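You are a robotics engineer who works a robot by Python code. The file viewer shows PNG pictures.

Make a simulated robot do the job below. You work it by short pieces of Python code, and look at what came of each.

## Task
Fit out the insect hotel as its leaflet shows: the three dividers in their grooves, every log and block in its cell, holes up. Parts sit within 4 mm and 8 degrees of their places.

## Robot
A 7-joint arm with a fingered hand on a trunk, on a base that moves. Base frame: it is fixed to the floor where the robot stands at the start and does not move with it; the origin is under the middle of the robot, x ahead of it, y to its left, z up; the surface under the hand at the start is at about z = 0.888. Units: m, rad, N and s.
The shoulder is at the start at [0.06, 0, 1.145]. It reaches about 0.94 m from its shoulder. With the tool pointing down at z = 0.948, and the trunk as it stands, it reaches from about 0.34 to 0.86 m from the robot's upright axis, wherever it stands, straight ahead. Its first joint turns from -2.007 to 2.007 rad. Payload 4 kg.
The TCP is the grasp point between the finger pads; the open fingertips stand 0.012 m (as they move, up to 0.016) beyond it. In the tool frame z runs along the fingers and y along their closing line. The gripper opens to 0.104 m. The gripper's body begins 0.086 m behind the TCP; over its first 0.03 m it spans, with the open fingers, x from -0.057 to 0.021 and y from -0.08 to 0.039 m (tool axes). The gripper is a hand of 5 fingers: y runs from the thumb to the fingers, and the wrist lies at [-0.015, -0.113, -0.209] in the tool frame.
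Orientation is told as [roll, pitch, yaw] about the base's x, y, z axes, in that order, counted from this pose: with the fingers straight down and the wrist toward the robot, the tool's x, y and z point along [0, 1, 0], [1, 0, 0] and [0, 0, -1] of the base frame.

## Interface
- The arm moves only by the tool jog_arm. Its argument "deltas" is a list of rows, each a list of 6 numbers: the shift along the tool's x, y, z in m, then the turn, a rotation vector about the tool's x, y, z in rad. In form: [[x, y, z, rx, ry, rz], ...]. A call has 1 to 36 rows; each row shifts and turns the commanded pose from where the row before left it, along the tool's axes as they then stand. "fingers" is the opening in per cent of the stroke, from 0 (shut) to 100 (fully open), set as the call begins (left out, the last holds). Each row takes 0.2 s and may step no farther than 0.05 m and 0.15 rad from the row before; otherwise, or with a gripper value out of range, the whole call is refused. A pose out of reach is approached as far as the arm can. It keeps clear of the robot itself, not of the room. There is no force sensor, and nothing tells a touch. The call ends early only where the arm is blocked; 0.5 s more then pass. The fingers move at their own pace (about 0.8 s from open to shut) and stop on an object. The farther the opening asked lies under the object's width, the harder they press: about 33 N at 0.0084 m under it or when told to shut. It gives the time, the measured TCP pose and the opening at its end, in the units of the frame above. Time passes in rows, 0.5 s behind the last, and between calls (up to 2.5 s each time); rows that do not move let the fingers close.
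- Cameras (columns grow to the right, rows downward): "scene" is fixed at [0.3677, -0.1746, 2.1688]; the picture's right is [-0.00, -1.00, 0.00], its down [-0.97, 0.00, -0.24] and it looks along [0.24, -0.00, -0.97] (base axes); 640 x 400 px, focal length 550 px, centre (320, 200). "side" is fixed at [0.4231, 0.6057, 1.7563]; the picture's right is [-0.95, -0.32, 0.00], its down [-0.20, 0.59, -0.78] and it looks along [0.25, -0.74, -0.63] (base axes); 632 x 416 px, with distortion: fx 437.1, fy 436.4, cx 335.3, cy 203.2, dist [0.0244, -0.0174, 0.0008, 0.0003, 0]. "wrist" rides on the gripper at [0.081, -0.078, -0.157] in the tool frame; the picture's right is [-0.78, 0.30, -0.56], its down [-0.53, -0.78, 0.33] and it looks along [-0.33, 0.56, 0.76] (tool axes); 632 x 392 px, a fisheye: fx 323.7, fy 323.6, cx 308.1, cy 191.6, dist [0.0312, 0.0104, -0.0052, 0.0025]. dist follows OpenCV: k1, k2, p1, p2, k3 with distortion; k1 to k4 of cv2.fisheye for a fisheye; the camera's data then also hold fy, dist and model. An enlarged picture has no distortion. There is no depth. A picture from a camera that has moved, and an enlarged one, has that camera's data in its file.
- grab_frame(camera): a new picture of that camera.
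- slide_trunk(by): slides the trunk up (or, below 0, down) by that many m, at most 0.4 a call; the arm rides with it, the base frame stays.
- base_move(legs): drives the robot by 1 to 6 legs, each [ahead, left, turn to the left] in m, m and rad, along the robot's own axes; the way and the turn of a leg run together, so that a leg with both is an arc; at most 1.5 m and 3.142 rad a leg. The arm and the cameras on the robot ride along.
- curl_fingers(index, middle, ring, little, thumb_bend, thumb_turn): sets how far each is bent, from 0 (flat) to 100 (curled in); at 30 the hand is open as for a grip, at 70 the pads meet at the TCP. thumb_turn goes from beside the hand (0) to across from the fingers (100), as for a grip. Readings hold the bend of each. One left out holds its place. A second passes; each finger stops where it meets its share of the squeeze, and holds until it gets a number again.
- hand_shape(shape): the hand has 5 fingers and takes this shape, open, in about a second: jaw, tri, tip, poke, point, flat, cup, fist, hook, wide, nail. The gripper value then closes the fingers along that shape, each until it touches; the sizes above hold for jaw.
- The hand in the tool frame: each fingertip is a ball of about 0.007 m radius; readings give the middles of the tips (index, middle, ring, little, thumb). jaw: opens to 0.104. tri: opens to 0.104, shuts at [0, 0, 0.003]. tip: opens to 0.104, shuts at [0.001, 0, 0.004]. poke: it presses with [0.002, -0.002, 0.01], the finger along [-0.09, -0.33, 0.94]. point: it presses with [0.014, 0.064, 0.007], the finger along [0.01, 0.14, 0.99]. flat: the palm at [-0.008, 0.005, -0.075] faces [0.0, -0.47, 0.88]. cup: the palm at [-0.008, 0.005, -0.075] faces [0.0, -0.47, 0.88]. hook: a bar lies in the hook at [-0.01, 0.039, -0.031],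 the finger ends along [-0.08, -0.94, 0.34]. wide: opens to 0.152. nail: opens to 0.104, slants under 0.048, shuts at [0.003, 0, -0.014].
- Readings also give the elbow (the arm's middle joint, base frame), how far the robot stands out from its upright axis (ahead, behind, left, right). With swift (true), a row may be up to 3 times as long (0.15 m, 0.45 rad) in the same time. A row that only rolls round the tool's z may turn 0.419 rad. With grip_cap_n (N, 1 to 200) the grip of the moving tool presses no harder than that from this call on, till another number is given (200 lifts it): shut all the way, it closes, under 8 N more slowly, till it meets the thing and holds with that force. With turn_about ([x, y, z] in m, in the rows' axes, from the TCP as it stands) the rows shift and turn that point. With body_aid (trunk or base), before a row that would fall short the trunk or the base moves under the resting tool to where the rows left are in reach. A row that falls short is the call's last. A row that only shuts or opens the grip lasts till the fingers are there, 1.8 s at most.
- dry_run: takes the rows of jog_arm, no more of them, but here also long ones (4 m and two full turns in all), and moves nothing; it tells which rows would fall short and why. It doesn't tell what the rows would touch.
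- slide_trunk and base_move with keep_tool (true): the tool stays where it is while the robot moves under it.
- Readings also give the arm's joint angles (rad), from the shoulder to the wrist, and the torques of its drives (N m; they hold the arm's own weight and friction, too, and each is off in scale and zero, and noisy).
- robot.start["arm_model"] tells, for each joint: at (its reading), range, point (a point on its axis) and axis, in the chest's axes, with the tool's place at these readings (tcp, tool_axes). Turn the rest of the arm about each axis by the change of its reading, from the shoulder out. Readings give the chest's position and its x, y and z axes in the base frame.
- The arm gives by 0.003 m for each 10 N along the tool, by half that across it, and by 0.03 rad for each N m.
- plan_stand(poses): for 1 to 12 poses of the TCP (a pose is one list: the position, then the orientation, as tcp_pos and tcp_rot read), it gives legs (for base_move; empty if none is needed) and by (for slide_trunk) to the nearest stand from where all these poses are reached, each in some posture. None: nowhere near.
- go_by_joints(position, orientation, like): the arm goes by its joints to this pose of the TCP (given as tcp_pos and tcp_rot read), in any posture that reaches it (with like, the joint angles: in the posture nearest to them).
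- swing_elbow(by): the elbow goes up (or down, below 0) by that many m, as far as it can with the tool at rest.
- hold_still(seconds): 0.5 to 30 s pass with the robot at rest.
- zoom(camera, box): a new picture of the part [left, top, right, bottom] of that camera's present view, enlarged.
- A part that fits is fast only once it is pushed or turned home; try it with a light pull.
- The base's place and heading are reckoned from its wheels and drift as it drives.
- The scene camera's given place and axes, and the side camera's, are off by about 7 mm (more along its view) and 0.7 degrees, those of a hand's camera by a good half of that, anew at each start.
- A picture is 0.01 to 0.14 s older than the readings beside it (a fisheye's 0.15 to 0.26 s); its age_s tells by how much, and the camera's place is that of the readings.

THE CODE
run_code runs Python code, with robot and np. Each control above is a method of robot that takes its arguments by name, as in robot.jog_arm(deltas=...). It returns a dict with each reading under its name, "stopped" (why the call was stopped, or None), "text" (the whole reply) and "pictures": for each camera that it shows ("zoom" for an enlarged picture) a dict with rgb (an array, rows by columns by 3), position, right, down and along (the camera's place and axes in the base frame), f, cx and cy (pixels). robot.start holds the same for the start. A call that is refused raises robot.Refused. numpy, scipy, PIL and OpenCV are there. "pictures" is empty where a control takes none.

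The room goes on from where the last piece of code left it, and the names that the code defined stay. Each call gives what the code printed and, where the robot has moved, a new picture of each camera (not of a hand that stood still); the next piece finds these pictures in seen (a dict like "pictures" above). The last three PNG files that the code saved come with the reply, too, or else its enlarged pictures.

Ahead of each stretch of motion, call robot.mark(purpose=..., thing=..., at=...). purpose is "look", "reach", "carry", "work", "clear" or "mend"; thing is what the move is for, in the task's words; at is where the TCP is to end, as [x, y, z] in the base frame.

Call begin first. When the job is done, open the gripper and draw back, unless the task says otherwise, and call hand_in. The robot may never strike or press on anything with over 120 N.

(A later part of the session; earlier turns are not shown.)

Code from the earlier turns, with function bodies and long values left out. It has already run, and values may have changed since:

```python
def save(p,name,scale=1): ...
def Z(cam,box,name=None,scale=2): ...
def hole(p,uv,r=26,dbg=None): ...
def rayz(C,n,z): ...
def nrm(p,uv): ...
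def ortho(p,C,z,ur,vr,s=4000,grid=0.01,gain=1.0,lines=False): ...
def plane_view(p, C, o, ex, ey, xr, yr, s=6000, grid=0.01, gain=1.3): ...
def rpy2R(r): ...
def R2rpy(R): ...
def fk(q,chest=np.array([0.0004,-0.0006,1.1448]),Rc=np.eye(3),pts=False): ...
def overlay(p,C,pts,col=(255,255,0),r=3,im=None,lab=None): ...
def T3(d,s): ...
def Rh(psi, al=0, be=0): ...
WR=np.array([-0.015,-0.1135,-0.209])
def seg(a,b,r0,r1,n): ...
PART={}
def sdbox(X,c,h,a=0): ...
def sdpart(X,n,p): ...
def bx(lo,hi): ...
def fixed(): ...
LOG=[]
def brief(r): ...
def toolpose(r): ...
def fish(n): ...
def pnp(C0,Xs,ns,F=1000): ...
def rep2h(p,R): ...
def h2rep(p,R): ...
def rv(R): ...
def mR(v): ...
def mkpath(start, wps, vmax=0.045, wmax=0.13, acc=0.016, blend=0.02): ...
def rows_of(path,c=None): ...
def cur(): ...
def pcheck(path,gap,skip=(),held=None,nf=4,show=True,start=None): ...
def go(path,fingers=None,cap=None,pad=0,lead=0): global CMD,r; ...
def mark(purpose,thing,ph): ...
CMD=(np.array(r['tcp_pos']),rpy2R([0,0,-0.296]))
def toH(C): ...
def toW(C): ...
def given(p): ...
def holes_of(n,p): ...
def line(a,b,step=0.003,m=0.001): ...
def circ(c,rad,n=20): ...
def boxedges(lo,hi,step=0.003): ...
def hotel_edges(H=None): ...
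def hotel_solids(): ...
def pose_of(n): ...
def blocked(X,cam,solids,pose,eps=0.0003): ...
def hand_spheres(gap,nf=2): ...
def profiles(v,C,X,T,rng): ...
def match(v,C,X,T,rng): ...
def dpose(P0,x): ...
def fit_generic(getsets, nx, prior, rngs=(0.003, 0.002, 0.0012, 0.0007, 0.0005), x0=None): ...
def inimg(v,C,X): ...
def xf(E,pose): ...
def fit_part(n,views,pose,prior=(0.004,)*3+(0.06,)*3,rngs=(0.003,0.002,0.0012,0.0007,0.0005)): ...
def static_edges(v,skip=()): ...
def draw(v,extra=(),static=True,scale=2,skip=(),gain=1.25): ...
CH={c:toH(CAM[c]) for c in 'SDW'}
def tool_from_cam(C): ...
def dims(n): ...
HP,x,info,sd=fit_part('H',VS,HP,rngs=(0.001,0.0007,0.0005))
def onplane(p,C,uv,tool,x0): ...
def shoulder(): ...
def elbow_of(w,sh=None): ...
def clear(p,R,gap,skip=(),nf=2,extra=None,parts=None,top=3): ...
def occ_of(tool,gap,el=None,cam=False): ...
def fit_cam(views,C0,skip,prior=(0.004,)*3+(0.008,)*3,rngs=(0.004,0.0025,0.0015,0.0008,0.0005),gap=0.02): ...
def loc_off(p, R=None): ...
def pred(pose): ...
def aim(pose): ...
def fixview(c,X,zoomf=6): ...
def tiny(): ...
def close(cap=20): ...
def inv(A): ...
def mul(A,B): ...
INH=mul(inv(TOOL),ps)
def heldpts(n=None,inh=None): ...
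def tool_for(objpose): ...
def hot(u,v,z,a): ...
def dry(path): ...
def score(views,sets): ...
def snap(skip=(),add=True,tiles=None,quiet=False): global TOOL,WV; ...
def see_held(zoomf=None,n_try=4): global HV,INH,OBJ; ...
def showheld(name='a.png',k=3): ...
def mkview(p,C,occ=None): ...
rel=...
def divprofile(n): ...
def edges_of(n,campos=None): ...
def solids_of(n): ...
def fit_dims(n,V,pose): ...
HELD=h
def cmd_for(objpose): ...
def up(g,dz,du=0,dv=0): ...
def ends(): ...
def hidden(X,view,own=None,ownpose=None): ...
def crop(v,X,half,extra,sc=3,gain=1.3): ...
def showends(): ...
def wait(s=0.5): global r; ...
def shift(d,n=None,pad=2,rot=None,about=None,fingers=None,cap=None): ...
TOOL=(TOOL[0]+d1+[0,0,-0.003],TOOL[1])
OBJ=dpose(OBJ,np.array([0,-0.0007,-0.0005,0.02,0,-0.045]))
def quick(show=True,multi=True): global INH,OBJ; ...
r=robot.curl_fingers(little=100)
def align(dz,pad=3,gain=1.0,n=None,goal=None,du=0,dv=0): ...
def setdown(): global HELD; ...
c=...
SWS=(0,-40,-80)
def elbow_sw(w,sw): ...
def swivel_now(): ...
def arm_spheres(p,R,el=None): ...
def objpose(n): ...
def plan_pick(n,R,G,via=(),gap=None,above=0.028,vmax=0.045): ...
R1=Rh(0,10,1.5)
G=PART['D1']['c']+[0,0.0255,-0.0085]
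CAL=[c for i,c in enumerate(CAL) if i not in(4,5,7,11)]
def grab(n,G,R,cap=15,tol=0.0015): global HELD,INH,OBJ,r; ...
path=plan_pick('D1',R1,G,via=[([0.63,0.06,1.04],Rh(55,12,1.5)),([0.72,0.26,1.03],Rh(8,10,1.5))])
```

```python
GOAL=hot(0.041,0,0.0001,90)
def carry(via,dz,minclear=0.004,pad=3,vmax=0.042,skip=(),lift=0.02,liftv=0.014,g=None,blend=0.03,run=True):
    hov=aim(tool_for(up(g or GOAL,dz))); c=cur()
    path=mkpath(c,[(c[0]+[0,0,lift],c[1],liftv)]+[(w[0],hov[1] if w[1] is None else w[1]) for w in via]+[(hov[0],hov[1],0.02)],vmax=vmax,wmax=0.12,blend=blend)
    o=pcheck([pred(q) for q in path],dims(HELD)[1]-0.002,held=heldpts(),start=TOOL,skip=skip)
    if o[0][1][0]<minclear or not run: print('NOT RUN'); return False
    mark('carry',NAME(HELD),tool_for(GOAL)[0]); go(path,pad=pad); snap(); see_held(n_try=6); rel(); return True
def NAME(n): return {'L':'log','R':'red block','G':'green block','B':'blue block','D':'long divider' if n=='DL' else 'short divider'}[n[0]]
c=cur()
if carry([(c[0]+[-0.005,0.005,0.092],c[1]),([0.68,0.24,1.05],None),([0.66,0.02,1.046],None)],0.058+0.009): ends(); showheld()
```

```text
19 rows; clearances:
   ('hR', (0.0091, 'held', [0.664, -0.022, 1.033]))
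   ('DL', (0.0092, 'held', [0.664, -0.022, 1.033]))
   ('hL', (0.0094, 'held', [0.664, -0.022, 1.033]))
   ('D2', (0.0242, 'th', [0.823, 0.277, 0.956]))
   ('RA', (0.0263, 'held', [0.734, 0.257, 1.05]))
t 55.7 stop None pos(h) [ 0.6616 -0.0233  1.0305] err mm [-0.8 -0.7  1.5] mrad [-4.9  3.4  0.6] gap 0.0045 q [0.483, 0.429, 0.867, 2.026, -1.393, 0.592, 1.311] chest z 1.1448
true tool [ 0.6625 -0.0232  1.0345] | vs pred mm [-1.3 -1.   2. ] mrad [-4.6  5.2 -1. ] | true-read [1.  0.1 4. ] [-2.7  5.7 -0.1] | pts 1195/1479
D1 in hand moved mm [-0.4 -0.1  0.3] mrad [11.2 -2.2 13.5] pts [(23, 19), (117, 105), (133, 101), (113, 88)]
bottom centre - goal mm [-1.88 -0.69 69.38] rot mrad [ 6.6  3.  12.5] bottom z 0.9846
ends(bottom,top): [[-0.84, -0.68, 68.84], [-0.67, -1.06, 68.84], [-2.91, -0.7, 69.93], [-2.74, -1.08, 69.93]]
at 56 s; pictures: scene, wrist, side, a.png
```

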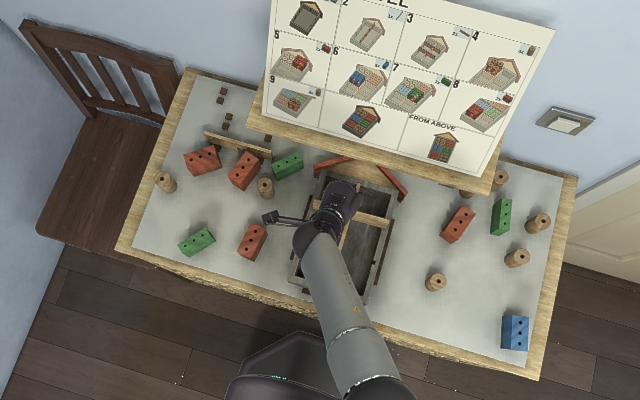

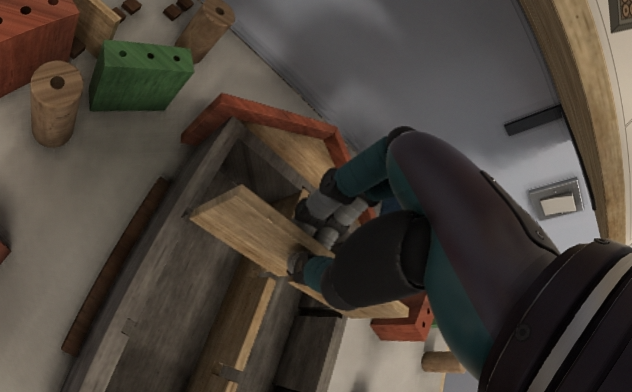

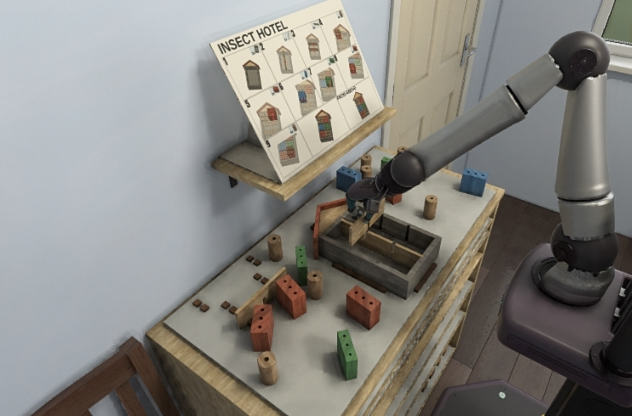

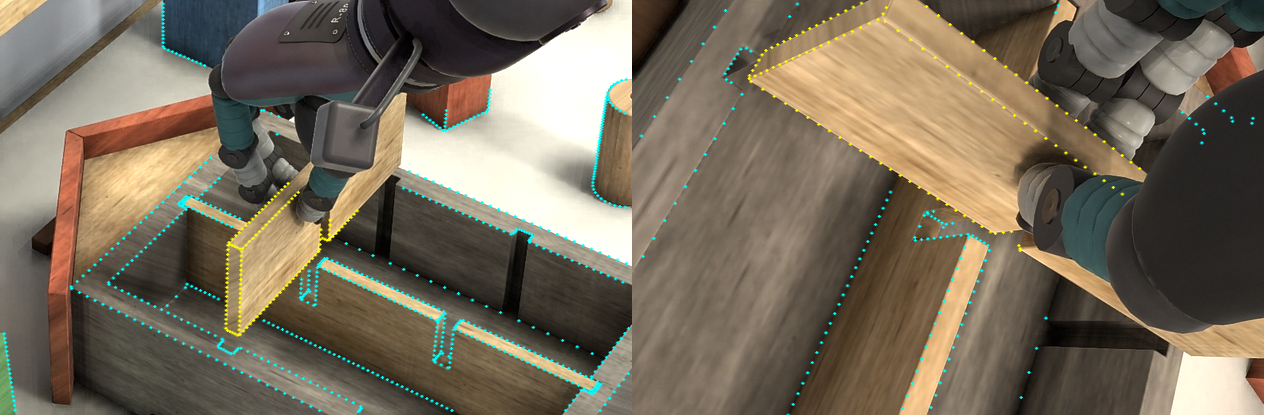

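```python
def refit(n,V,upd=True,rngs=(0.002,0.0012,0.0007,0.0005),quiet=False):
    ps,x,info,sd=fit_part(n,V,pose_of(n),prior=(0.003,)*3+(0.02,0.02,0.05 if n[0]!='L' else 1e-5),rngs=rngs)
    if upd: PART[n]=dict(c=ps[0],a=float(np.degrees(np.arctan2(ps[1][1,0],ps[1][0,0]))),R=ps[1])
    q=mul(inv(HP),ps); t=q[1][:,2]
    if not quiet: print(n,'in hotel mm',(q[0]*1000).round(2),'yaw',round(float(np.degrees(np.arctan2(q[1][1,0],q[1][0,0]))),2),'tilt mrad',(t[:2]*1000).round(1),'pts %d/%d'%(sum(i[1] for i in info),sum(i[0] for i in info)))
    return q
refit('DL',WV+HV)
align(0.058+0.003); showends()
```

```text
DL in hotel mm [-0.35 -0.18  0.07] yaw -179.9 tilt mrad [-2.3  3.8] pts 352/484
t 56.9 stop None pos(h) [ 0.6647 -0.0213  1.0217] err mm [0.3 0.2 1.2] mrad [ 2.7  3.4 -0.8] gap 0.0045 q [0.45, 0.454, 0.84, 2.026, -1.445, 0.602, 1.377] chest z 1.1448
true tool [ 0.6649 -0.0218  1.0256] | vs pred mm [0.  0.2 0.1] mrad [ 6.7 -0.2 -3.2] | true-read [ 0.2 -0.5  3.9] [-2.4  4.4 -1.6] | pts 1118/1322
D1 in hand moved mm [-0. -0.  0.] mrad [2.6 0.2 1. ] pts [(23, 19), (117, 105), (134, 95), (113, 93)]
bottom centre - goal mm [ 0.24  0.94 60.43] rot mrad [10.3 -1.1 -2. ] bottom z 0.9757
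ends(bottom,top): [[0.08, 0.95, 59.58], [0.01, 0.35, 59.58], [0.4, 0.94, 61.28], [0.33, 0.35, 61.28]]
at 57 s; pictures: scene, wrist, side, a.png
```

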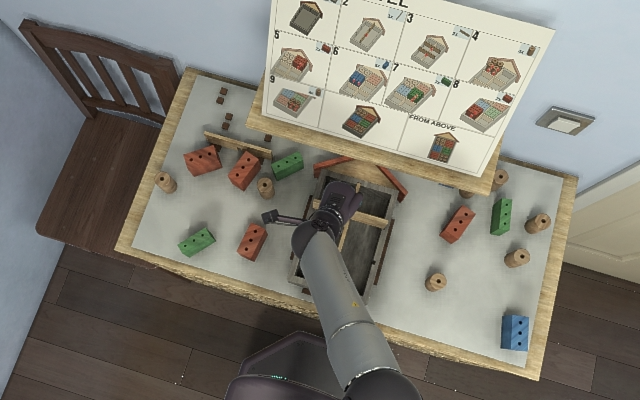

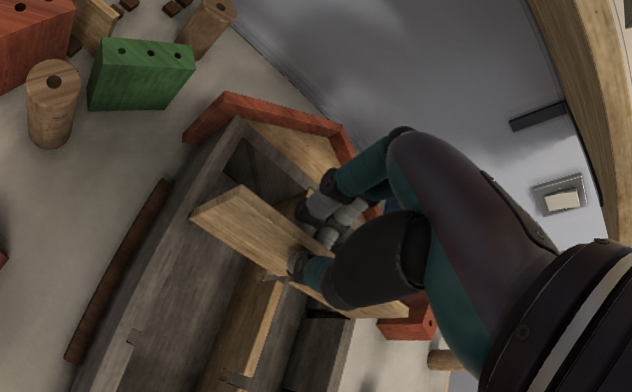

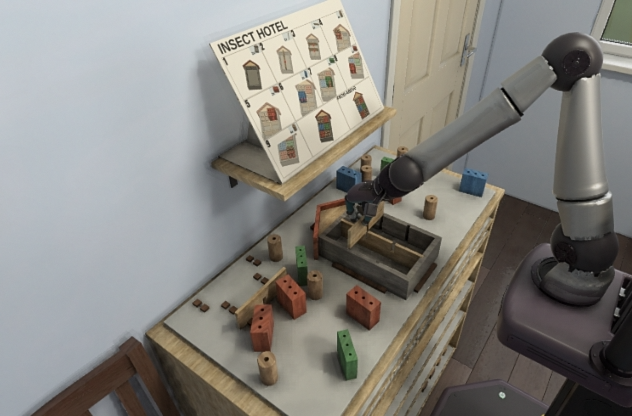

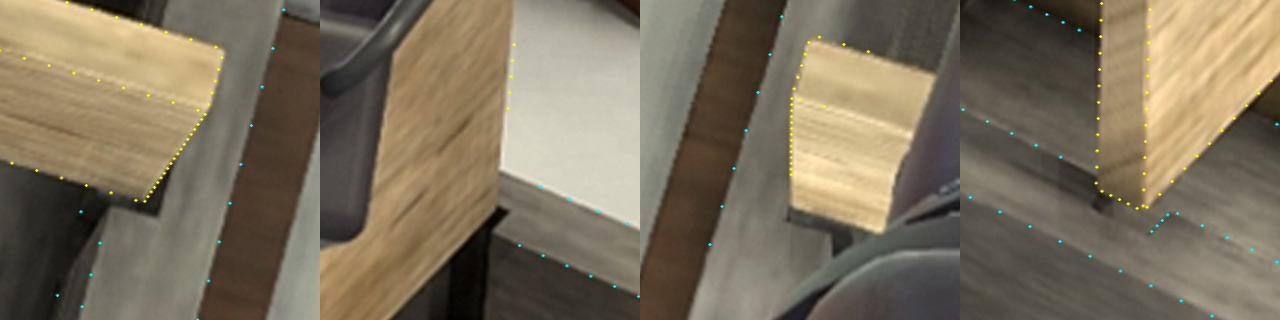

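```python
GOAL=hot(0.041-0.00017,-0.00015,0.0001,90)
def descend(dz,frac=0.6,pad=3,pre=0.0005,v=0.006,corr=True,measure=True):
    # trim the side error in the first row, then go down by dz
    H=dims(HELD)[2]; b=OBJ[0]+OBJ[1]@[0,0,-H]; gb=GOAL[0]+GOAL[1]@[0,0,-H]; e=(gb-b)@HP[1]; w=rv(GOAL[1]@OBJ[1].T)*frac
    if HELD[0]=='L': w=np.cross(OBJ[1][:,2],GOAL[1][:,2])*frac
    if not corr: e=e*0; w=w*0
    c=cur(); Q=mR(w); a=TOOL[0]-b; p1=c[0]+Q@a-a+HP[1]@[e[0],e[1],-pre]; R1_=Q@c[1]
    path=[(p1,R1_)]+mkpath((p1,R1_),[(p1+HP[1]@[0,0,-dz+pre],R1_,v)],acc=0.005)
    go(path,pad=pad)
    if measure: snap(); see_held(); rel()
descend(0.008,v=0.003); ends(); showends()
```

```text
t 58.6 stop None pos(h) [ 0.6633 -0.0227  1.0146] err mm [-0.8 -0.4  2.3] mrad [-2.1  2.9 -1.3] gap 0.0045 q [0.45, 0.482, 0.845, 2.032, -1.503, 0.62, 1.419] chest z 1.1449
true tool [ 0.6652 -0.0224  1.0178] | vs pred mm [0.8 0.3 0.4] mrad [ 1.4 -2.6 -3.1] | true-read [2.  0.3 3.2] [ 0.2  2.7 -2.6] | pts 1023/1217
D1 in hand moved mm [ 0.3 -0.6 -0.6] mrad [ 1.8  4.7 -1. ] pts [(22, 9), (115, 95), (115, 81), (111, 85)]
bottom centre - goal mm [ 0.88 -0.49 52.3 ] rot mrad [ 3.7  2.1 -3.2] bottom z 0.9675
ends(bottom,top): [[0.62, -0.49, 52.0], [0.74, -0.71, 52.0], [1.15, -0.5, 52.61], [1.27, -0.71, 52.61]]
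at 59 s; pictures: scene, wrist, side, a.png
```

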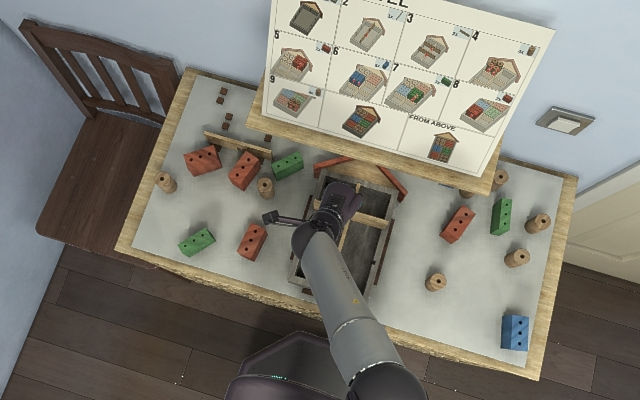

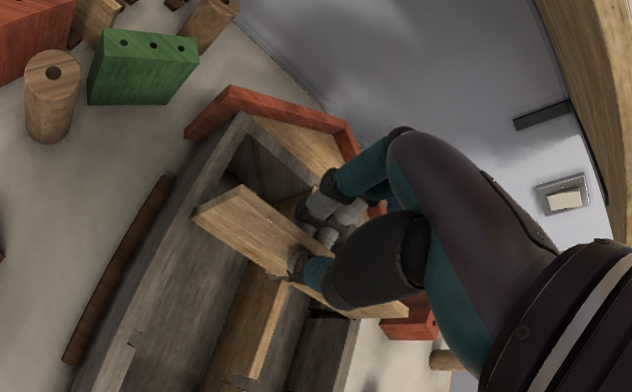

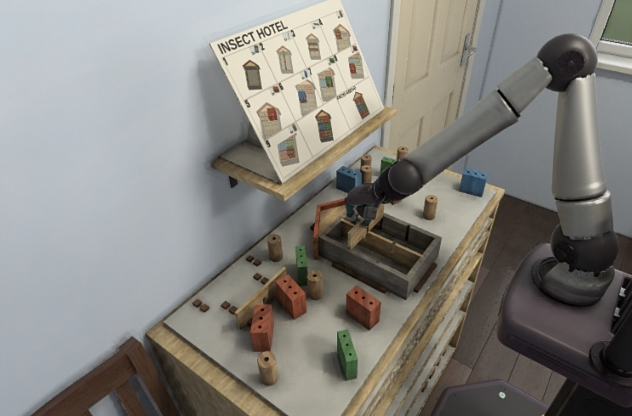

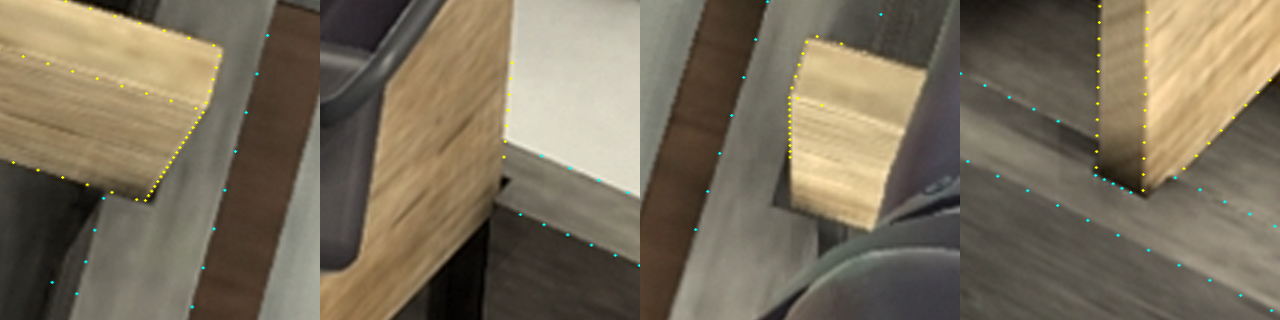

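```python
mark('work','short divider',tool_for(GOAL)[0])
descend(0.0205); ends(); tiny()
```

```text
t 60.4 stop None pos(h) [ 0.6636 -0.0219  0.992 ] err mm [ 0.6 -0.3  0.2] mrad [ 0.1  4.1 -3.2] gap 0.0045 q [0.412, 0.529, 0.803, 2.047, -1.609, 0.621, 1.524] chest z 1.1449
true tool [ 0.6644 -0.0223  0.9962] | vs pred mm [ 0.8 -0.4 -0.9] mrad [ 3.7 -0.2 -3.4] | true-read [ 0.8 -0.4  4.2] [ 1.   3.5 -2.5] | pts 859/988
D1 in hand moved mm [-0.1  0.6  0.5] mrad [-3.1 -3.3  2.5] pts [(23, 19), (91, 79), (78, 54), (103, 82)]
bottom centre - goal mm [ 0.12 -0.05 31.17] rot mrad [ 1.5 -0.5 -0.6] bottom z 0.9464
ends(bottom,top): [[0.07, -0.05, 31.05], [0.05, -0.14, 31.05], [0.17, -0.05, 31.29], [0.15, -0.14, 31.29]]
at 60 s; pictures: scene, wrist, side, a.png
```

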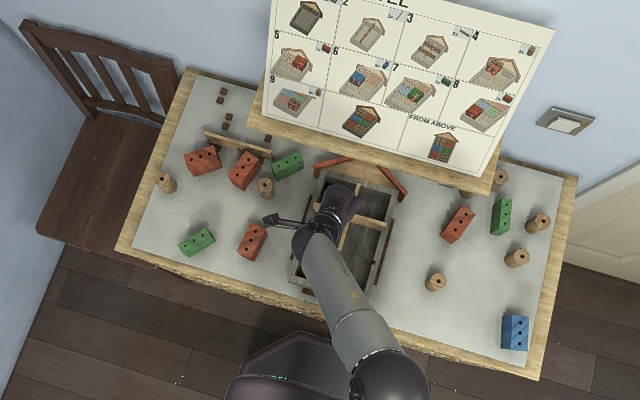

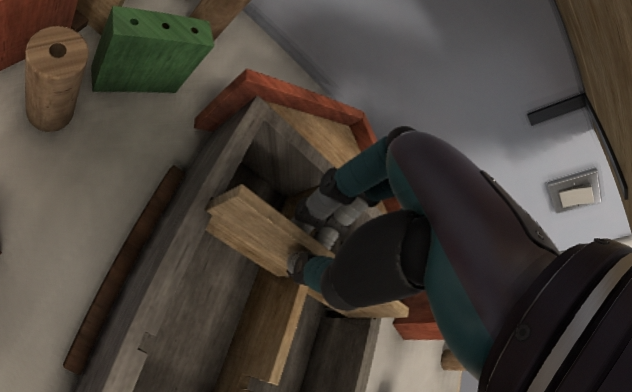

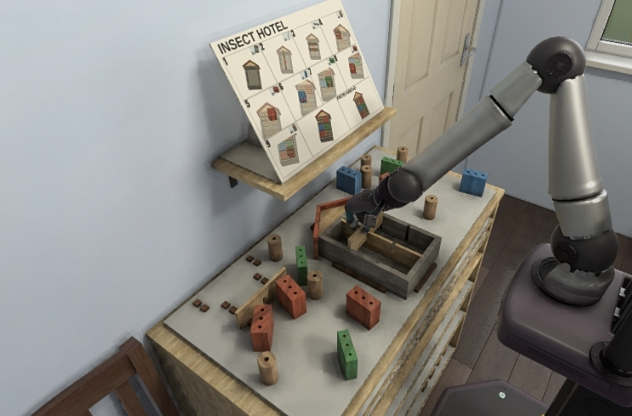

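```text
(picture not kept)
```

```python
def height(): return float(((OBJ[0]-GOAL[0])@HP[1])[2])
descend(0.008,corr=False,v=0.004,pad=2)
if height()<0.0255:
    print(clear(TOOL[0]-[0,0,height()],TOOL[1],0.005))
    descend(height()+0.0005,pad=2); ends()
showheld()
```

```text
t 61.7 stop None pos(h) [ 0.6643 -0.0223  0.9861] err mm [ 1.3 -0.7  2.3] mrad [ 0.1  4.1 -3.2] gap 0.0045 q [0.398, 0.546, 0.789, 2.051, -1.648, 0.625, 1.56] chest z 1.1449
true tool [ 0.6638 -0.0218  0.9892] | vs pred mm [-0.1  0.4  0.5] mrad [ 2.1 -0.5 -1.6] | true-read [-0.5  0.6  3.1] [ 0.8  3.3 -2.2] | pts 791/919
D1 in hand moved mm [ 0.1 -0.  -0.5] mrad [ 0.9 -3.3 -3.2] pts [(22, 21), (83, 79), (71, 51), (97, 78)]
bottom centre - goal mm [-0.18  0.53 23.79] rot mrad [ 2.2 -4.  -3.4] bottom z 0.939
[(0.006, 'DL', 'f1'), (0.0324, 'hL', 'f0'), (0.0397, 'hB', 'f1')]
t 63.4 stop None pos(h) [ 0.6622 -0.0209  0.962 ] err mm [-1.   1.1  2.6] mrad [ 2.4 -0.3  2.7] gap 0.0045 q [0.37, 0.607, 0.754, 2.061, -1.77, 0.635, 1.665] chest z 1.1449
true tool [ 0.6635 -0.0216  0.9653] | vs pred mm [-0.4  0.9  0.7] mrad [ 1.6 -2.3  6. ] | true-read [ 1.3 -0.7  3.3] [-0.6  6.1 -1.9] | pts 621/731
D1 in hand moved mm [-0.2 -0.   0.4] mrad [-2.6 -3.9 -7. ] pts [(14, 14), (66, 62), (45, 31), (83, 68)]
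bottom centre - goal mm [-0.16  0.44  0.26] rot mrad [-0.8 -7.1 -2.1] bottom z 0.9155
ends(bottom,top): [[-0.33, 0.44, 0.32], [-0.74, 0.48, 0.32], [0.01, 0.44, 0.19], [-0.4, 0.48, 0.19]]
at 63 s; pictures: scene, wrist, side, a.png
```

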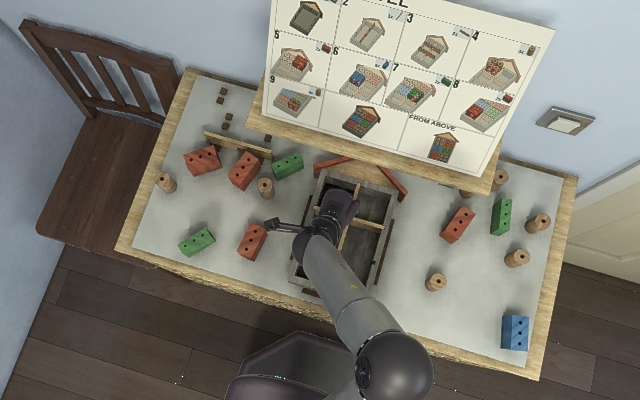

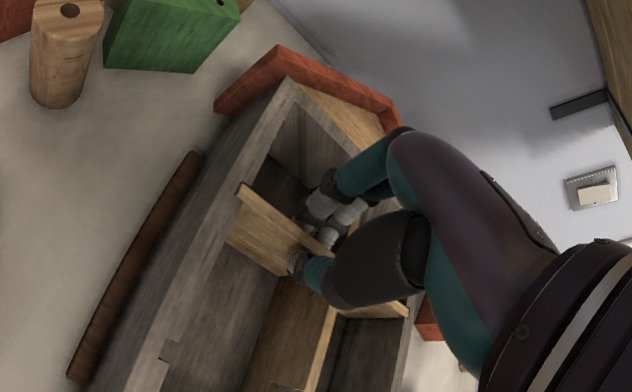

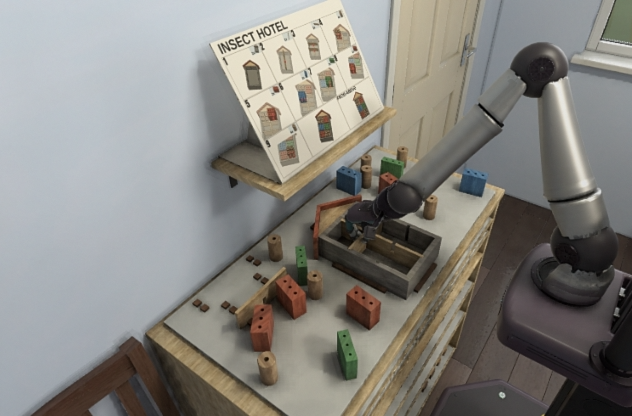

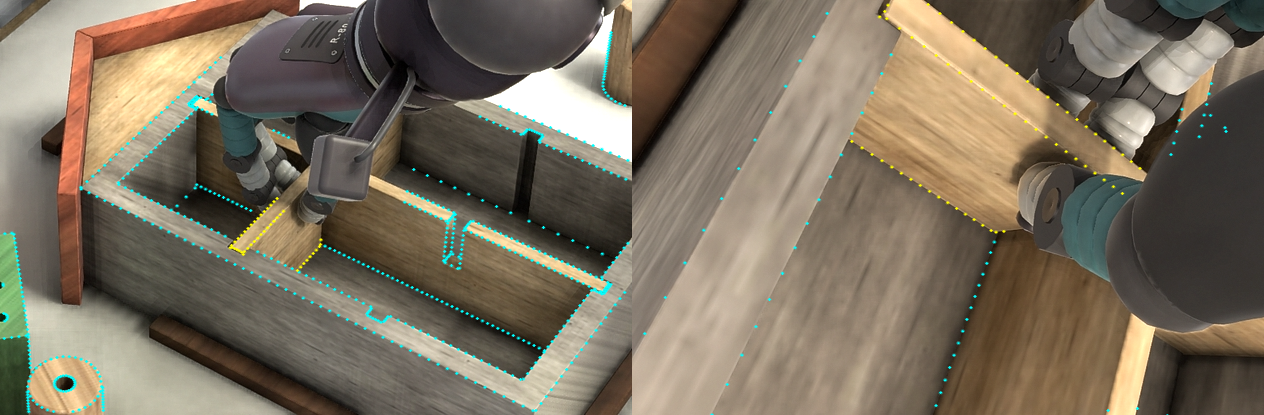

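```python
setdown()
for al in(0,5,10):
    for dv in(0.022,0.025): print(al,dv,clear(PART['D2']['c']+[0,dv,-0.0085],Rh(0,al,1.5),0.018,skip=['D2']))
def release_and(path_fn,open_to,next_open=None,rise=0.03,thing=None):
    c=cur(); mark('clear',thing,c[0]+[0,0,rise]); go(mkpath(c,[(c[0]+[0,0,rise],c[1],0.02)]),fingers=open_to,lead=2)
R2_=Rh(0,8,1.5); G=PART['D2']['c']+[0,0.024,-0.0085]
c=cur()
path=plan_pick('D2',R2_,G,via=[(c[0]+[0,0,0.045],c[1],0.02),([0.70,0.12,1.025],R2_)])
o=pcheck([pred(q) for q in path],0.018)
```

```text
0 0.022 [(0.0074, 'RA', 'th'), (0.0243, 'RB', 'curl'), (0.0378, 'table', 'th')]
0 0.025 [(0.0051, 'RA', 'th'), (0.0253, 'RB', 'curl'), (0.0378, 'table', 'th')]
5 0.022 [(0.0055, 'RA', 'th'), (0.0289, 'RB', 'curl'), (0.0378, 'table', 'th')]
5 0.025 [(0.0033, 'RA', 'th'), (0.03, 'RB', 'curl'), (0.0378, 'table', 'th')]
10 0.022 [(0.0036, 'RA', 'th'), (0.0332, 'RB', 'curl'), (0.0372, 'table', 'f0')]
10 0.025 [(0.0014, 'RA', 'th'), (0.0346, 'RB', 'curl'), (0.0372, 'table', 'f0')]
16 rows; clearances:
   ('RA', (0.0028, 'th', [0.763, 0.275, 0.952]))
   ('D1', (0.0046, 'f1', [0.663, -0.022, 0.964]))
   ('D2', (0.0049, 'th', [0.763, 0.275, 0.963]))
   ('DL', (0.0056, 'f1', [0.664, -0.022, 0.969]))
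   ('RB', (0.0247, 'th', [0.747, 0.235, 1.008]))
at 63 s; pictures: none, as the robot has not moved
```

```python
R2_=Rh(0,0,1.5); G=PART['D2']['c']+[0,0.0245,-0.0085]
c=cur(); mark('clear','short divider',c[0]+[0,0,0.03])
go(mkpath(c,[(c[0]+[0,0,0.03],c[1],0.02)]),fingers=16,lead=2)
mark('reach','short divider',G); c=cur()
path=plan_pick('D2',R2_,G,via=[(c[0]+[0.005,0.02,0.025],c[1]),([0.72,0.15,1.025],R2_)])
o=pcheck([pred(q) for q in path],0.016)
if o[0][1][0]>0.003:
    go(path,pad=2); grab('D2',G,R2_); showheld()
```

```text
t 65.5 stop None pos(h) [ 0.6609 -0.0219  0.9911] err mm [-2.3  0.1  1.7] mrad [ 2.4 -0.3  3.7] gap 0.0169 q [0.4, 0.524, 0.787, 2.053, -1.616, 0.609, 1.531] chest z 1.1449
14 rows; clearances:
   ('D2', (0.0039, 'th', [0.763, 0.276, 0.963]))
   ('RA', (0.0058, 'th', [0.763, 0.276, 0.952]))
   ('D1', (0.0121, 'f0', [0.664, -0.02, 0.993]))
   ('DL', (0.0167, 'f1', [0.664, -0.02, 0.993]))
   ('shelf', (0.0224, 'wrist', [0.741, 0.208, 1.016]))
t 69.1 stop None pos(h) [0.7604 0.2752 0.9509] err mm [-2.4  0.2  2. ] mrad [-2.   6.4 -0.8] gap 0.0169 q [-0.258, 1.061, 0.754, 1.253, -1.511, 0.899, 1.51] chest z 1.1453
true tool [0.763  0.2756 0.9533] | vs pred mm [-0.3 -0.1  1. ] mrad [ 0.4  2.1 -0.7] | true-read [2.6 0.3 2.4] [-1.5  5.  -3. ] | pts 313/452
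off grip mm (x,y,z tool) [-0.1 -0.3 -1.1] mrad [ 0.5  2.1 -0.7] swivel -36
t 70.8 stop None pos(h) [0.7608 0.2752 0.9507] err mm [-2.   0.2  1.8] mrad [-2.   6.4 -0.8] gap 0.0038 q [-0.258, 1.061, 0.754, 1.251, -1.511, 0.899, 1.508] chest z 1.1453
gap 0.0041 [69.0, 69.0, 100.0, 100.0, 68.0, 100.0] [ 0.0088  0.0077  0.0047 -0.0077  0.0083  0.0035  0.0001 -0.0086  0.003 ]
true tool [0.7634 0.2753 0.9528] | vs pred mm [ 0.2 -0.3 -0.1] mrad [ 1.   0.9 -0.4] | true-read [ 2.6 -0.1  2.1] [ 0.4  4.1 -1.1] | pts 222/330
D2 in hand moved mm [1.1 0.  0.2] mrad [ 2.1 18.4  8.1] pts [(20, 16), (109, 96), (99, 72), (120, 91)]
at 72 s; pictures: scene, wrist, side, a.png
```

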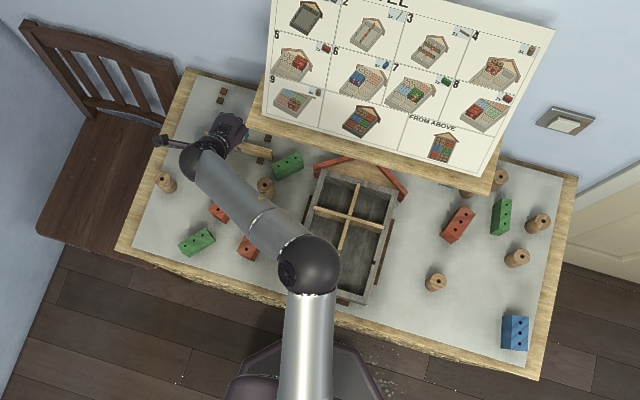

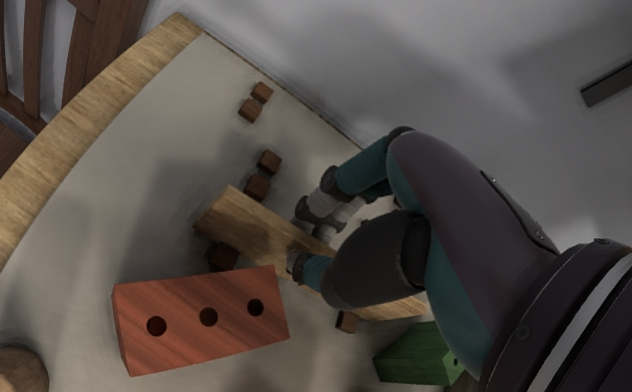

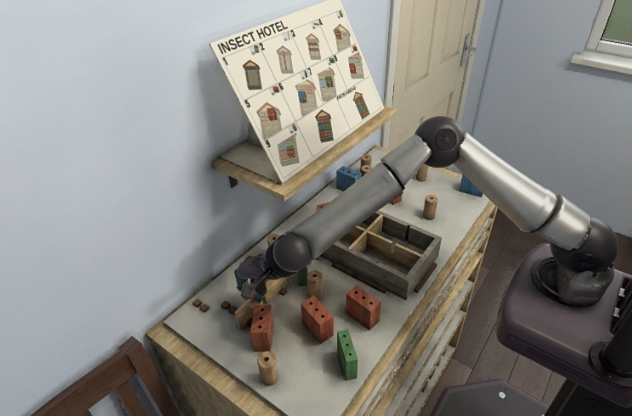

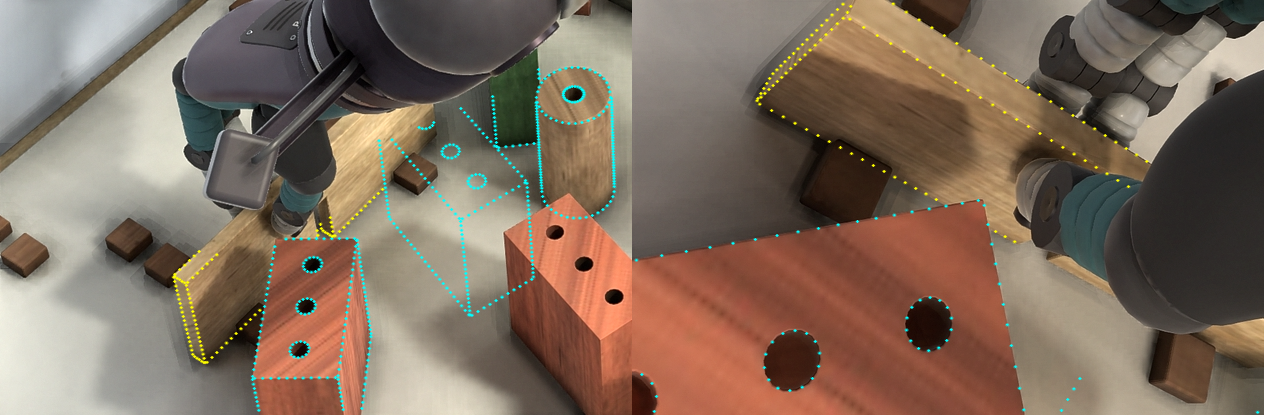

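```python
def survey(ns=None,quiet=False,thr=0.45):
    bad=[]
    for n in (ns or list(PART)):
        X=PART[n]['c']-[0,0,0.03]; V=[fixview('S',X,6 if n[0]!='D' else 4),fixview('D',X,6 if n[0]!='D' else 4)]
        ps,x,info,sd=fit_part(n,V,pose_of(n),prior=(0.003,)*3+(0.003,0.003,0.05 if n[0]!='L' else 1e-5),rngs=(0.0015,0.001,0.0005))
        a,b=sum(i[1] for i in info),sum(i[0] for i in info)
        flag=b>30 and (a/b<thr or np.linalg.norm(x[:3])>0.001)
        if flag: bad.append(n)
        if not quiet or flag: print(n,'moved mm',(x[:3]*1000).round(1),'yaw',round(x[5]*57.3,1),'pts %d/%d'%(a,b),'<<<' if flag else '')
    return bad
survey()
pd=Z('side',[250,265,390,357]); save(pd,'a.png')
```

```text
BA moved mm [0.  0.1 0.1] yaw 0.0 pts 217/365 
BB moved mm [ 0.6 -0.8 -0.9] yaw -0.0 pts 120/132 <<<
GA moved mm [-0.   0.   0.1] yaw 0.0 pts 350/402 
GB moved mm [ 0.  -0.2  0.1] yaw -0.1 pts 193/225 
GC moved mm [ 0.  -0.1 -0.1] yaw -0.0 pts 191/206 
LA moved mm [-0.1  0.   0.3] yaw -0.0 pts 211/287 
LB moved mm [-0.   0.   0.3] yaw -0.0 pts 154/233 
LC moved mm [-0.2  0.5  0.4] yaw -0.0 pts 24/29 
LD moved mm [-0.  0. -0.] yaw -0.0 pts 219/286 
LE moved mm [-0.2  0.1  0.7] yaw 0.0 pts 114/144 
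LF moved mm [-0.6  0.5  2.1] yaw 0.0 pts 109/144 <<<
LG moved mm [ 0.2 -0.2 -0.5] yaw 0.0 pts 148/193 
LH moved mm [ 0.2 -0.5 -0.4] yaw -0.0 pts 65/75 
RA moved mm [ 0.5 -0.4 -0.8] yaw -0.0 pts 199/204 <<<
RB moved mm [-0.6  0.3  0.8] yaw 2.0 pts 18/284 <<<
RC moved mm [0.  0.1 0.1] yaw 0.0 pts 294/314 
RD moved mm [-0.   0.   0.1] yaw -0.1 pts 204/217 
DL moved mm [0.1 0.1 0.1] yaw -0.0 pts 304/383 
D1 moved mm [-0.1 -0.1 -0.2] yaw 0.2 pts 268/310
at 72 s; pictures: a.png
```

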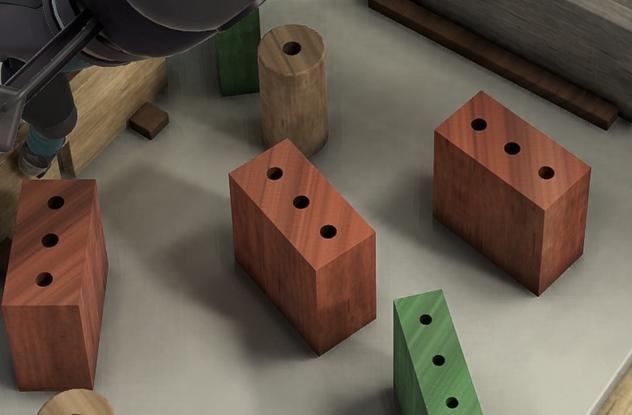

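```python
hs=[rayz(CH['D'],nrm(pd,hole(pd,uv,r=20)),0.9731) for uv in[(328,232),(301,202),(275,174)]]
old=PART['RB']['c']; PART['RB']=dict(c=hs[1],a=float(np.degrees(np.arctan2(*(hs[2]-hs[0])[[1,0]])))); print(old,PART['RB'])
def survey(ns=None,quiet=False,thr=0.45,upd=False):
    bad=[]
    for n in (ns or list(PART)):
        X=PART[n]['c']-[0,0,0.03]; V=[fixview('S',X,6 if n[0]!='D' else 4),fixview('D',X,6 if n[0]!='D' else 4)]
        ps,x,info,sd=fit_part(n,V,pose_of(n),prior=(0.003,0.003,0.00003,0.0005,0.0005,0.05 if n[0]!='L' else 1e-5),rngs=(0.0015,0.001,0.0005))
        a,b=sum(i[1] for i in info),sum(i[0] for i in info)
        flag=b>30 and (a/b<thr or np.linalg.norm(x[:3])>0.001)
        if flag: bad.append(n)
        if upd and not flag: PART[n]=dict(c=ps[0],a=float(np.degrees(np.arctan2(ps[1][1,0],ps[1][0,0]))))
        if not quiet or flag: print(n,'moved mm',(x[:3]*1000).round(1),'yaw',round(x[5]*57.3,1),'pts %d/%d'%(a,b),'<<<' if flag else '')
    return bad
survey(['RB'],upd=True)
GOAL=hot(-0.041-0.00017,-0.00015,0.0001,90); c=cur()
if carry([(c[0]+[0.002,0.003,0.092],c[1]),([0.66,0.24,1.05],None),([0.585,0.03,1.046],None)],0.058+0.006): ends(); showheld()
```

```text
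[0.7057 0.216  0.973 ] {'c': array([0.617 , 0.2316, 0.9731]), 'a': -16.799108569862966}
RB moved mm [0.1 0.  0. ] yaw 0.0 pts 264/287 
19 rows; clearances:
   ('hR', (0.0062, 'held', [0.581, -0.025, 1.029]))
   ('hL', (0.0065, 'held', [0.581, -0.025, 1.029]))
   ('DL', (0.0065, 'held', [0.581, -0.025, 1.029]))
   ('RA', (0.0089, 'th', [0.763, 0.275, 0.956]))
   ('GB', (0.0257, 'held', [0.728, 0.265, 1.048]))
t 76.2 stop None pos(h) [ 0.5794 -0.0251  1.0274] err mm [-1.   0.   3.1] mrad [-2.5  4.9  2. ] gap 0.0042 q [0.646, 0.15, 0.892, 2.32, -1.424, 0.248, 1.534] chest z 1.1454
true tool [ 0.58   -0.0252  1.0298] | vs pred mm [-1.5 -0.6  0.9] mrad [-2.2  2.4  0.7] | true-read [ 0.6 -0.1  2.4] [-1.   2.4 -1.7] | pts 1375/1589
D2 in hand moved mm [ 0.1 -0.3  0.2] mrad [ 8.2 11.   3.1] pts [(20, 9), (114, 78), (156, 120), (120, 99)]
bottom centre - goal mm [-2.08 -0.54 65.13] rot mrad [ 6.1 13.5  3.7] bottom z 0.9805
ends(bottom,top): [[-1.78, -0.54, 64.62], [-1.01, -0.89, 64.61], [-2.38, -0.54, 65.64], [-1.61, -0.9, 65.63]]
at 76 s; pictures: scene, wrist, side, a.png
```

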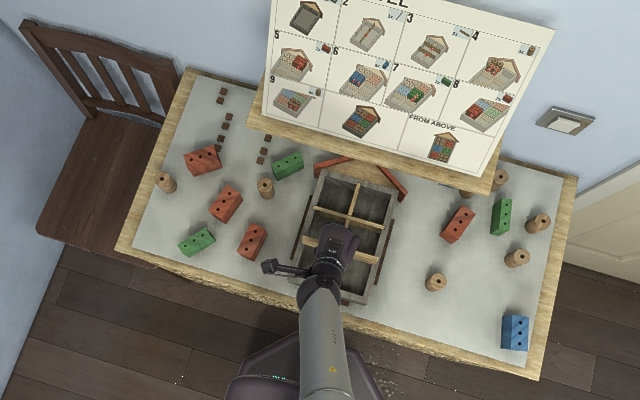

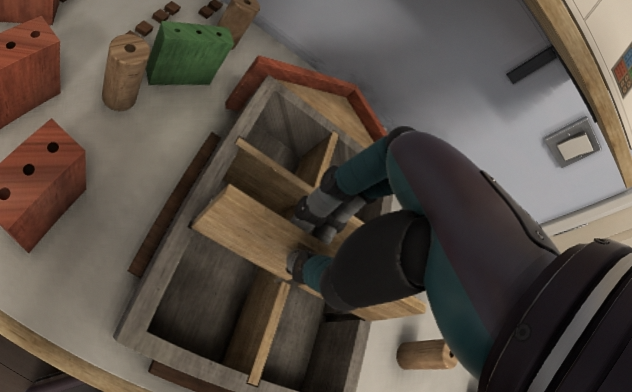

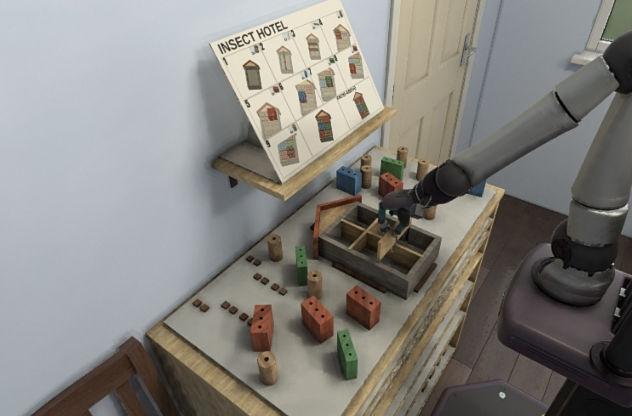

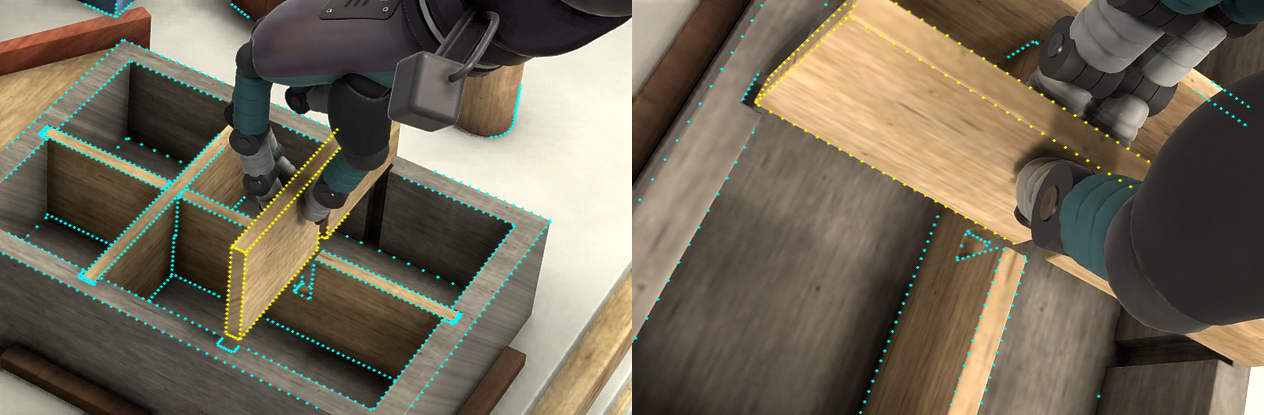

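```python
q=refit('DL',WV+HV); refit('D1',WV+HV)
GOAL=hot(-0.041+q[0][0]/2,q[0][1],0.0001,90)
align(0.058+0.0028)
def enderr():
    L=dims(HELD)[0]/2; H=dims(HELD)[2]
    return np.array([((OBJ[0]+OBJ[1]@[s*L,0,-H])-(GOAL[0]+GOAL[1]@[s*L,0,-H]))@HP[1] for s in(-1,1)])
e=enderr()
if np.abs(e[:,0]).max()<0.0006 and np.abs(e[:,1]).max()<0.0012:
    descend(0.007,v=0.003); ends()
showends()
```

```text
DL in hotel mm [-0.26 -0.09  0.11] yaw -179.95 tilt mrad [-1.   6.8] pts 372/420
D1 in hotel mm [40.19  0.26  0.36] yaw 89.97 tilt mrad [-7.7  3.3] pts 292/367
t 77.3 stop None pos(h) [ 0.5812 -0.0228  1.0218] err mm [-0.8  1.4  2. ] mrad [-3.5  2.5 -1.8] gap 0.0042 q [0.609, 0.173, 0.873, 2.325, -1.562, 0.279, 1.679] chest z 1.1454
true tool [ 0.5823 -0.0242  1.0259] | vs pred mm [ 0.1 -0.2  1. ] mrad [-1.2  2.6 -5.1] | true-read [ 1.1 -1.4  4.1] [ 0.   6.4 -3.5] | pts 1337/1547
D2 in hand moved mm [-0.2  0.4  0.1] mrad [ 1.7  4.5 -0.8] pts [(20, 19), (115, 84), (156, 99), (120, 98)]
bottom centre - goal mm [ 0.08  0.62 61.46] rot mrad [ 1.6  6.1 -6.2] bottom z 0.9768
ends(bottom,top): [[-0.44, 0.62, 61.33], [-0.09, 0.53, 61.33], [0.6, 0.62, 61.59], [0.94, 0.53, 61.59]]
t 78.8 stop None pos(h) [ 0.5813 -0.0251  1.0156] err mm [-0.4 -0.3  2.8] mrad [-1.6 -0.9  1.5] gap 0.0042 q [0.604, 0.199, 0.866, 2.339, -1.712, 0.286, 1.812] chest z 1.1454
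true tool [ 0.5815 -0.0248  1.0185] | vs pred mm [-0.4 -0.1  0.2] mrad [ 1.1 -2.5  1.9] | true-read [0.2 0.3 2.9] [ 0.2  5.8 -1.8] | pts 1283/1450
D2 in hand moved mm [ 0.1 -0.   0.2] mrad [-1.8 -4.1  0.8] pts [(20, 19), (111, 103), (145, 113), (120, 94)]
bottom centre - goal mm [ 0.12 -0.09 54.23] rot mrad [ 1.  -5.7  3.3] bottom z 0.9696
ends(bottom,top): [[0.4, -0.09, 54.15], [0.07, -0.14, 54.15], [-0.15, -0.09, 54.31], [-0.48, -0.14, 54.31]]
at 79 s; pictures: scene, wrist, side, a.png
```

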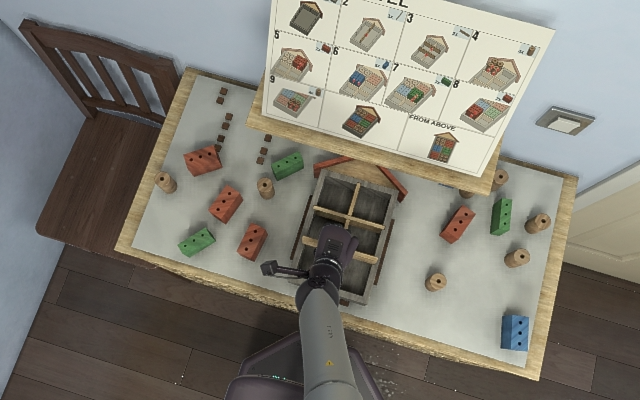

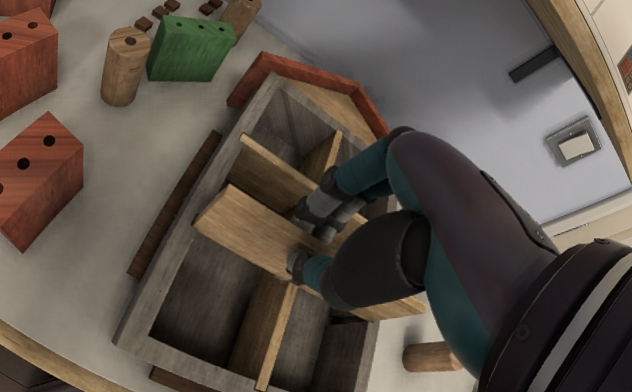

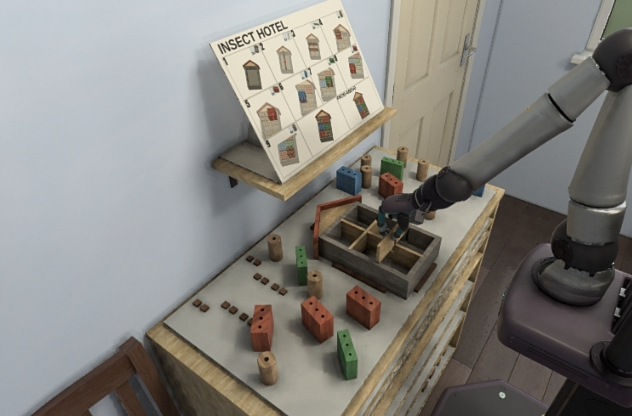

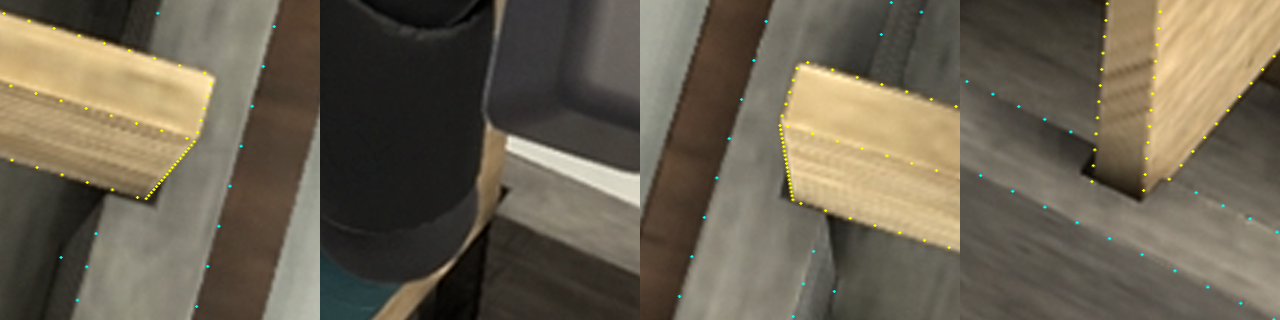

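```python
mark('work','short divider',tool_for(GOAL)[0])
descend(height()-0.024,frac=0,v=0.005,pad=2); ends()
if height()<0.0265:
    print(clear(TOOL[0]-[0,0,height()],TOOL[1],0.005))
    descend(height()+0.0005,frac=0,pad=2); ends()
showheld()
```

```text
t 80.9 stop None pos(h) [ 0.5811 -0.0264  0.9852] err mm [-0.3 -1.7  2.6] mrad [-1.6 -0.9  1.5] gap 0.0042 q [0.602, 0.351, 0.887, 2.358, -2.011, 0.414, 2.056] chest z 1.1454
true tool [ 0.5818 -0.0253  0.9889] | vs pred mm [ 0.4 -0.7  0.5] mrad [ 0.7 -1.6  1.7] | true-read [0.7 1.  3.7] [ 1.1  6.5 -2.2] | pts 1038/1183
D2 in hand moved mm [ 0.5  0.  -0.8] mrad [-1.1  4.8 -2.5] pts [(21, 20), (90, 86), (109, 75), (102, 89)]
bottom centre - goal mm [ 0.66 -0.67 23.85] rot mrad [ 0.8 -0.1  0.4] bottom z 0.9392
ends(bottom,top): [[0.69, -0.67, 23.79], [0.69, -0.72, 23.79], [0.62, -0.67, 23.92], [0.62, -0.72, 23.92]]
[(0.0023, 'DL', 'f1'), (0.038, 'hL', 'f0'), (0.0398, 'D1', 'f1')]
t 82.6 stop None pos(h) [ 0.58   -0.0243  0.9611] err mm [-0.8 -0.4  2.9] mrad [-1.6 -0.9  1.5] gap 0.0042 q [0.597, 0.475, 0.892, 2.37, -2.157, 0.525, 2.154] chest z 1.1455
true tool [ 0.5811 -0.0248  0.9644] | vs pred mm [ 0.4 -0.6 -0.1] mrad [-0.6 -1.4  2.2] | true-read [ 1.1 -0.5  3.3] [ 0.8  6.6 -1.6] | pts 797/912
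D2 in hand moved mm [-0.6  0.   1.1] mrad [-2.8 -7.8 -0.6] pts [(17, 15), (70, 67), (85, 68), (81, 74)]
bottom centre - goal mm [-0.16 -0.35  0.34] rot mrad [-2.3 -7.8  0.4] bottom z 0.9157
ends(bottom,top): [[-0.13, -0.35, 0.53], [-0.58, -0.22, 0.53], [-0.2, -0.35, 0.15], [-0.65, -0.22, 0.15]]
at 83 s; pictures: scene, wrist, side, a.png
```

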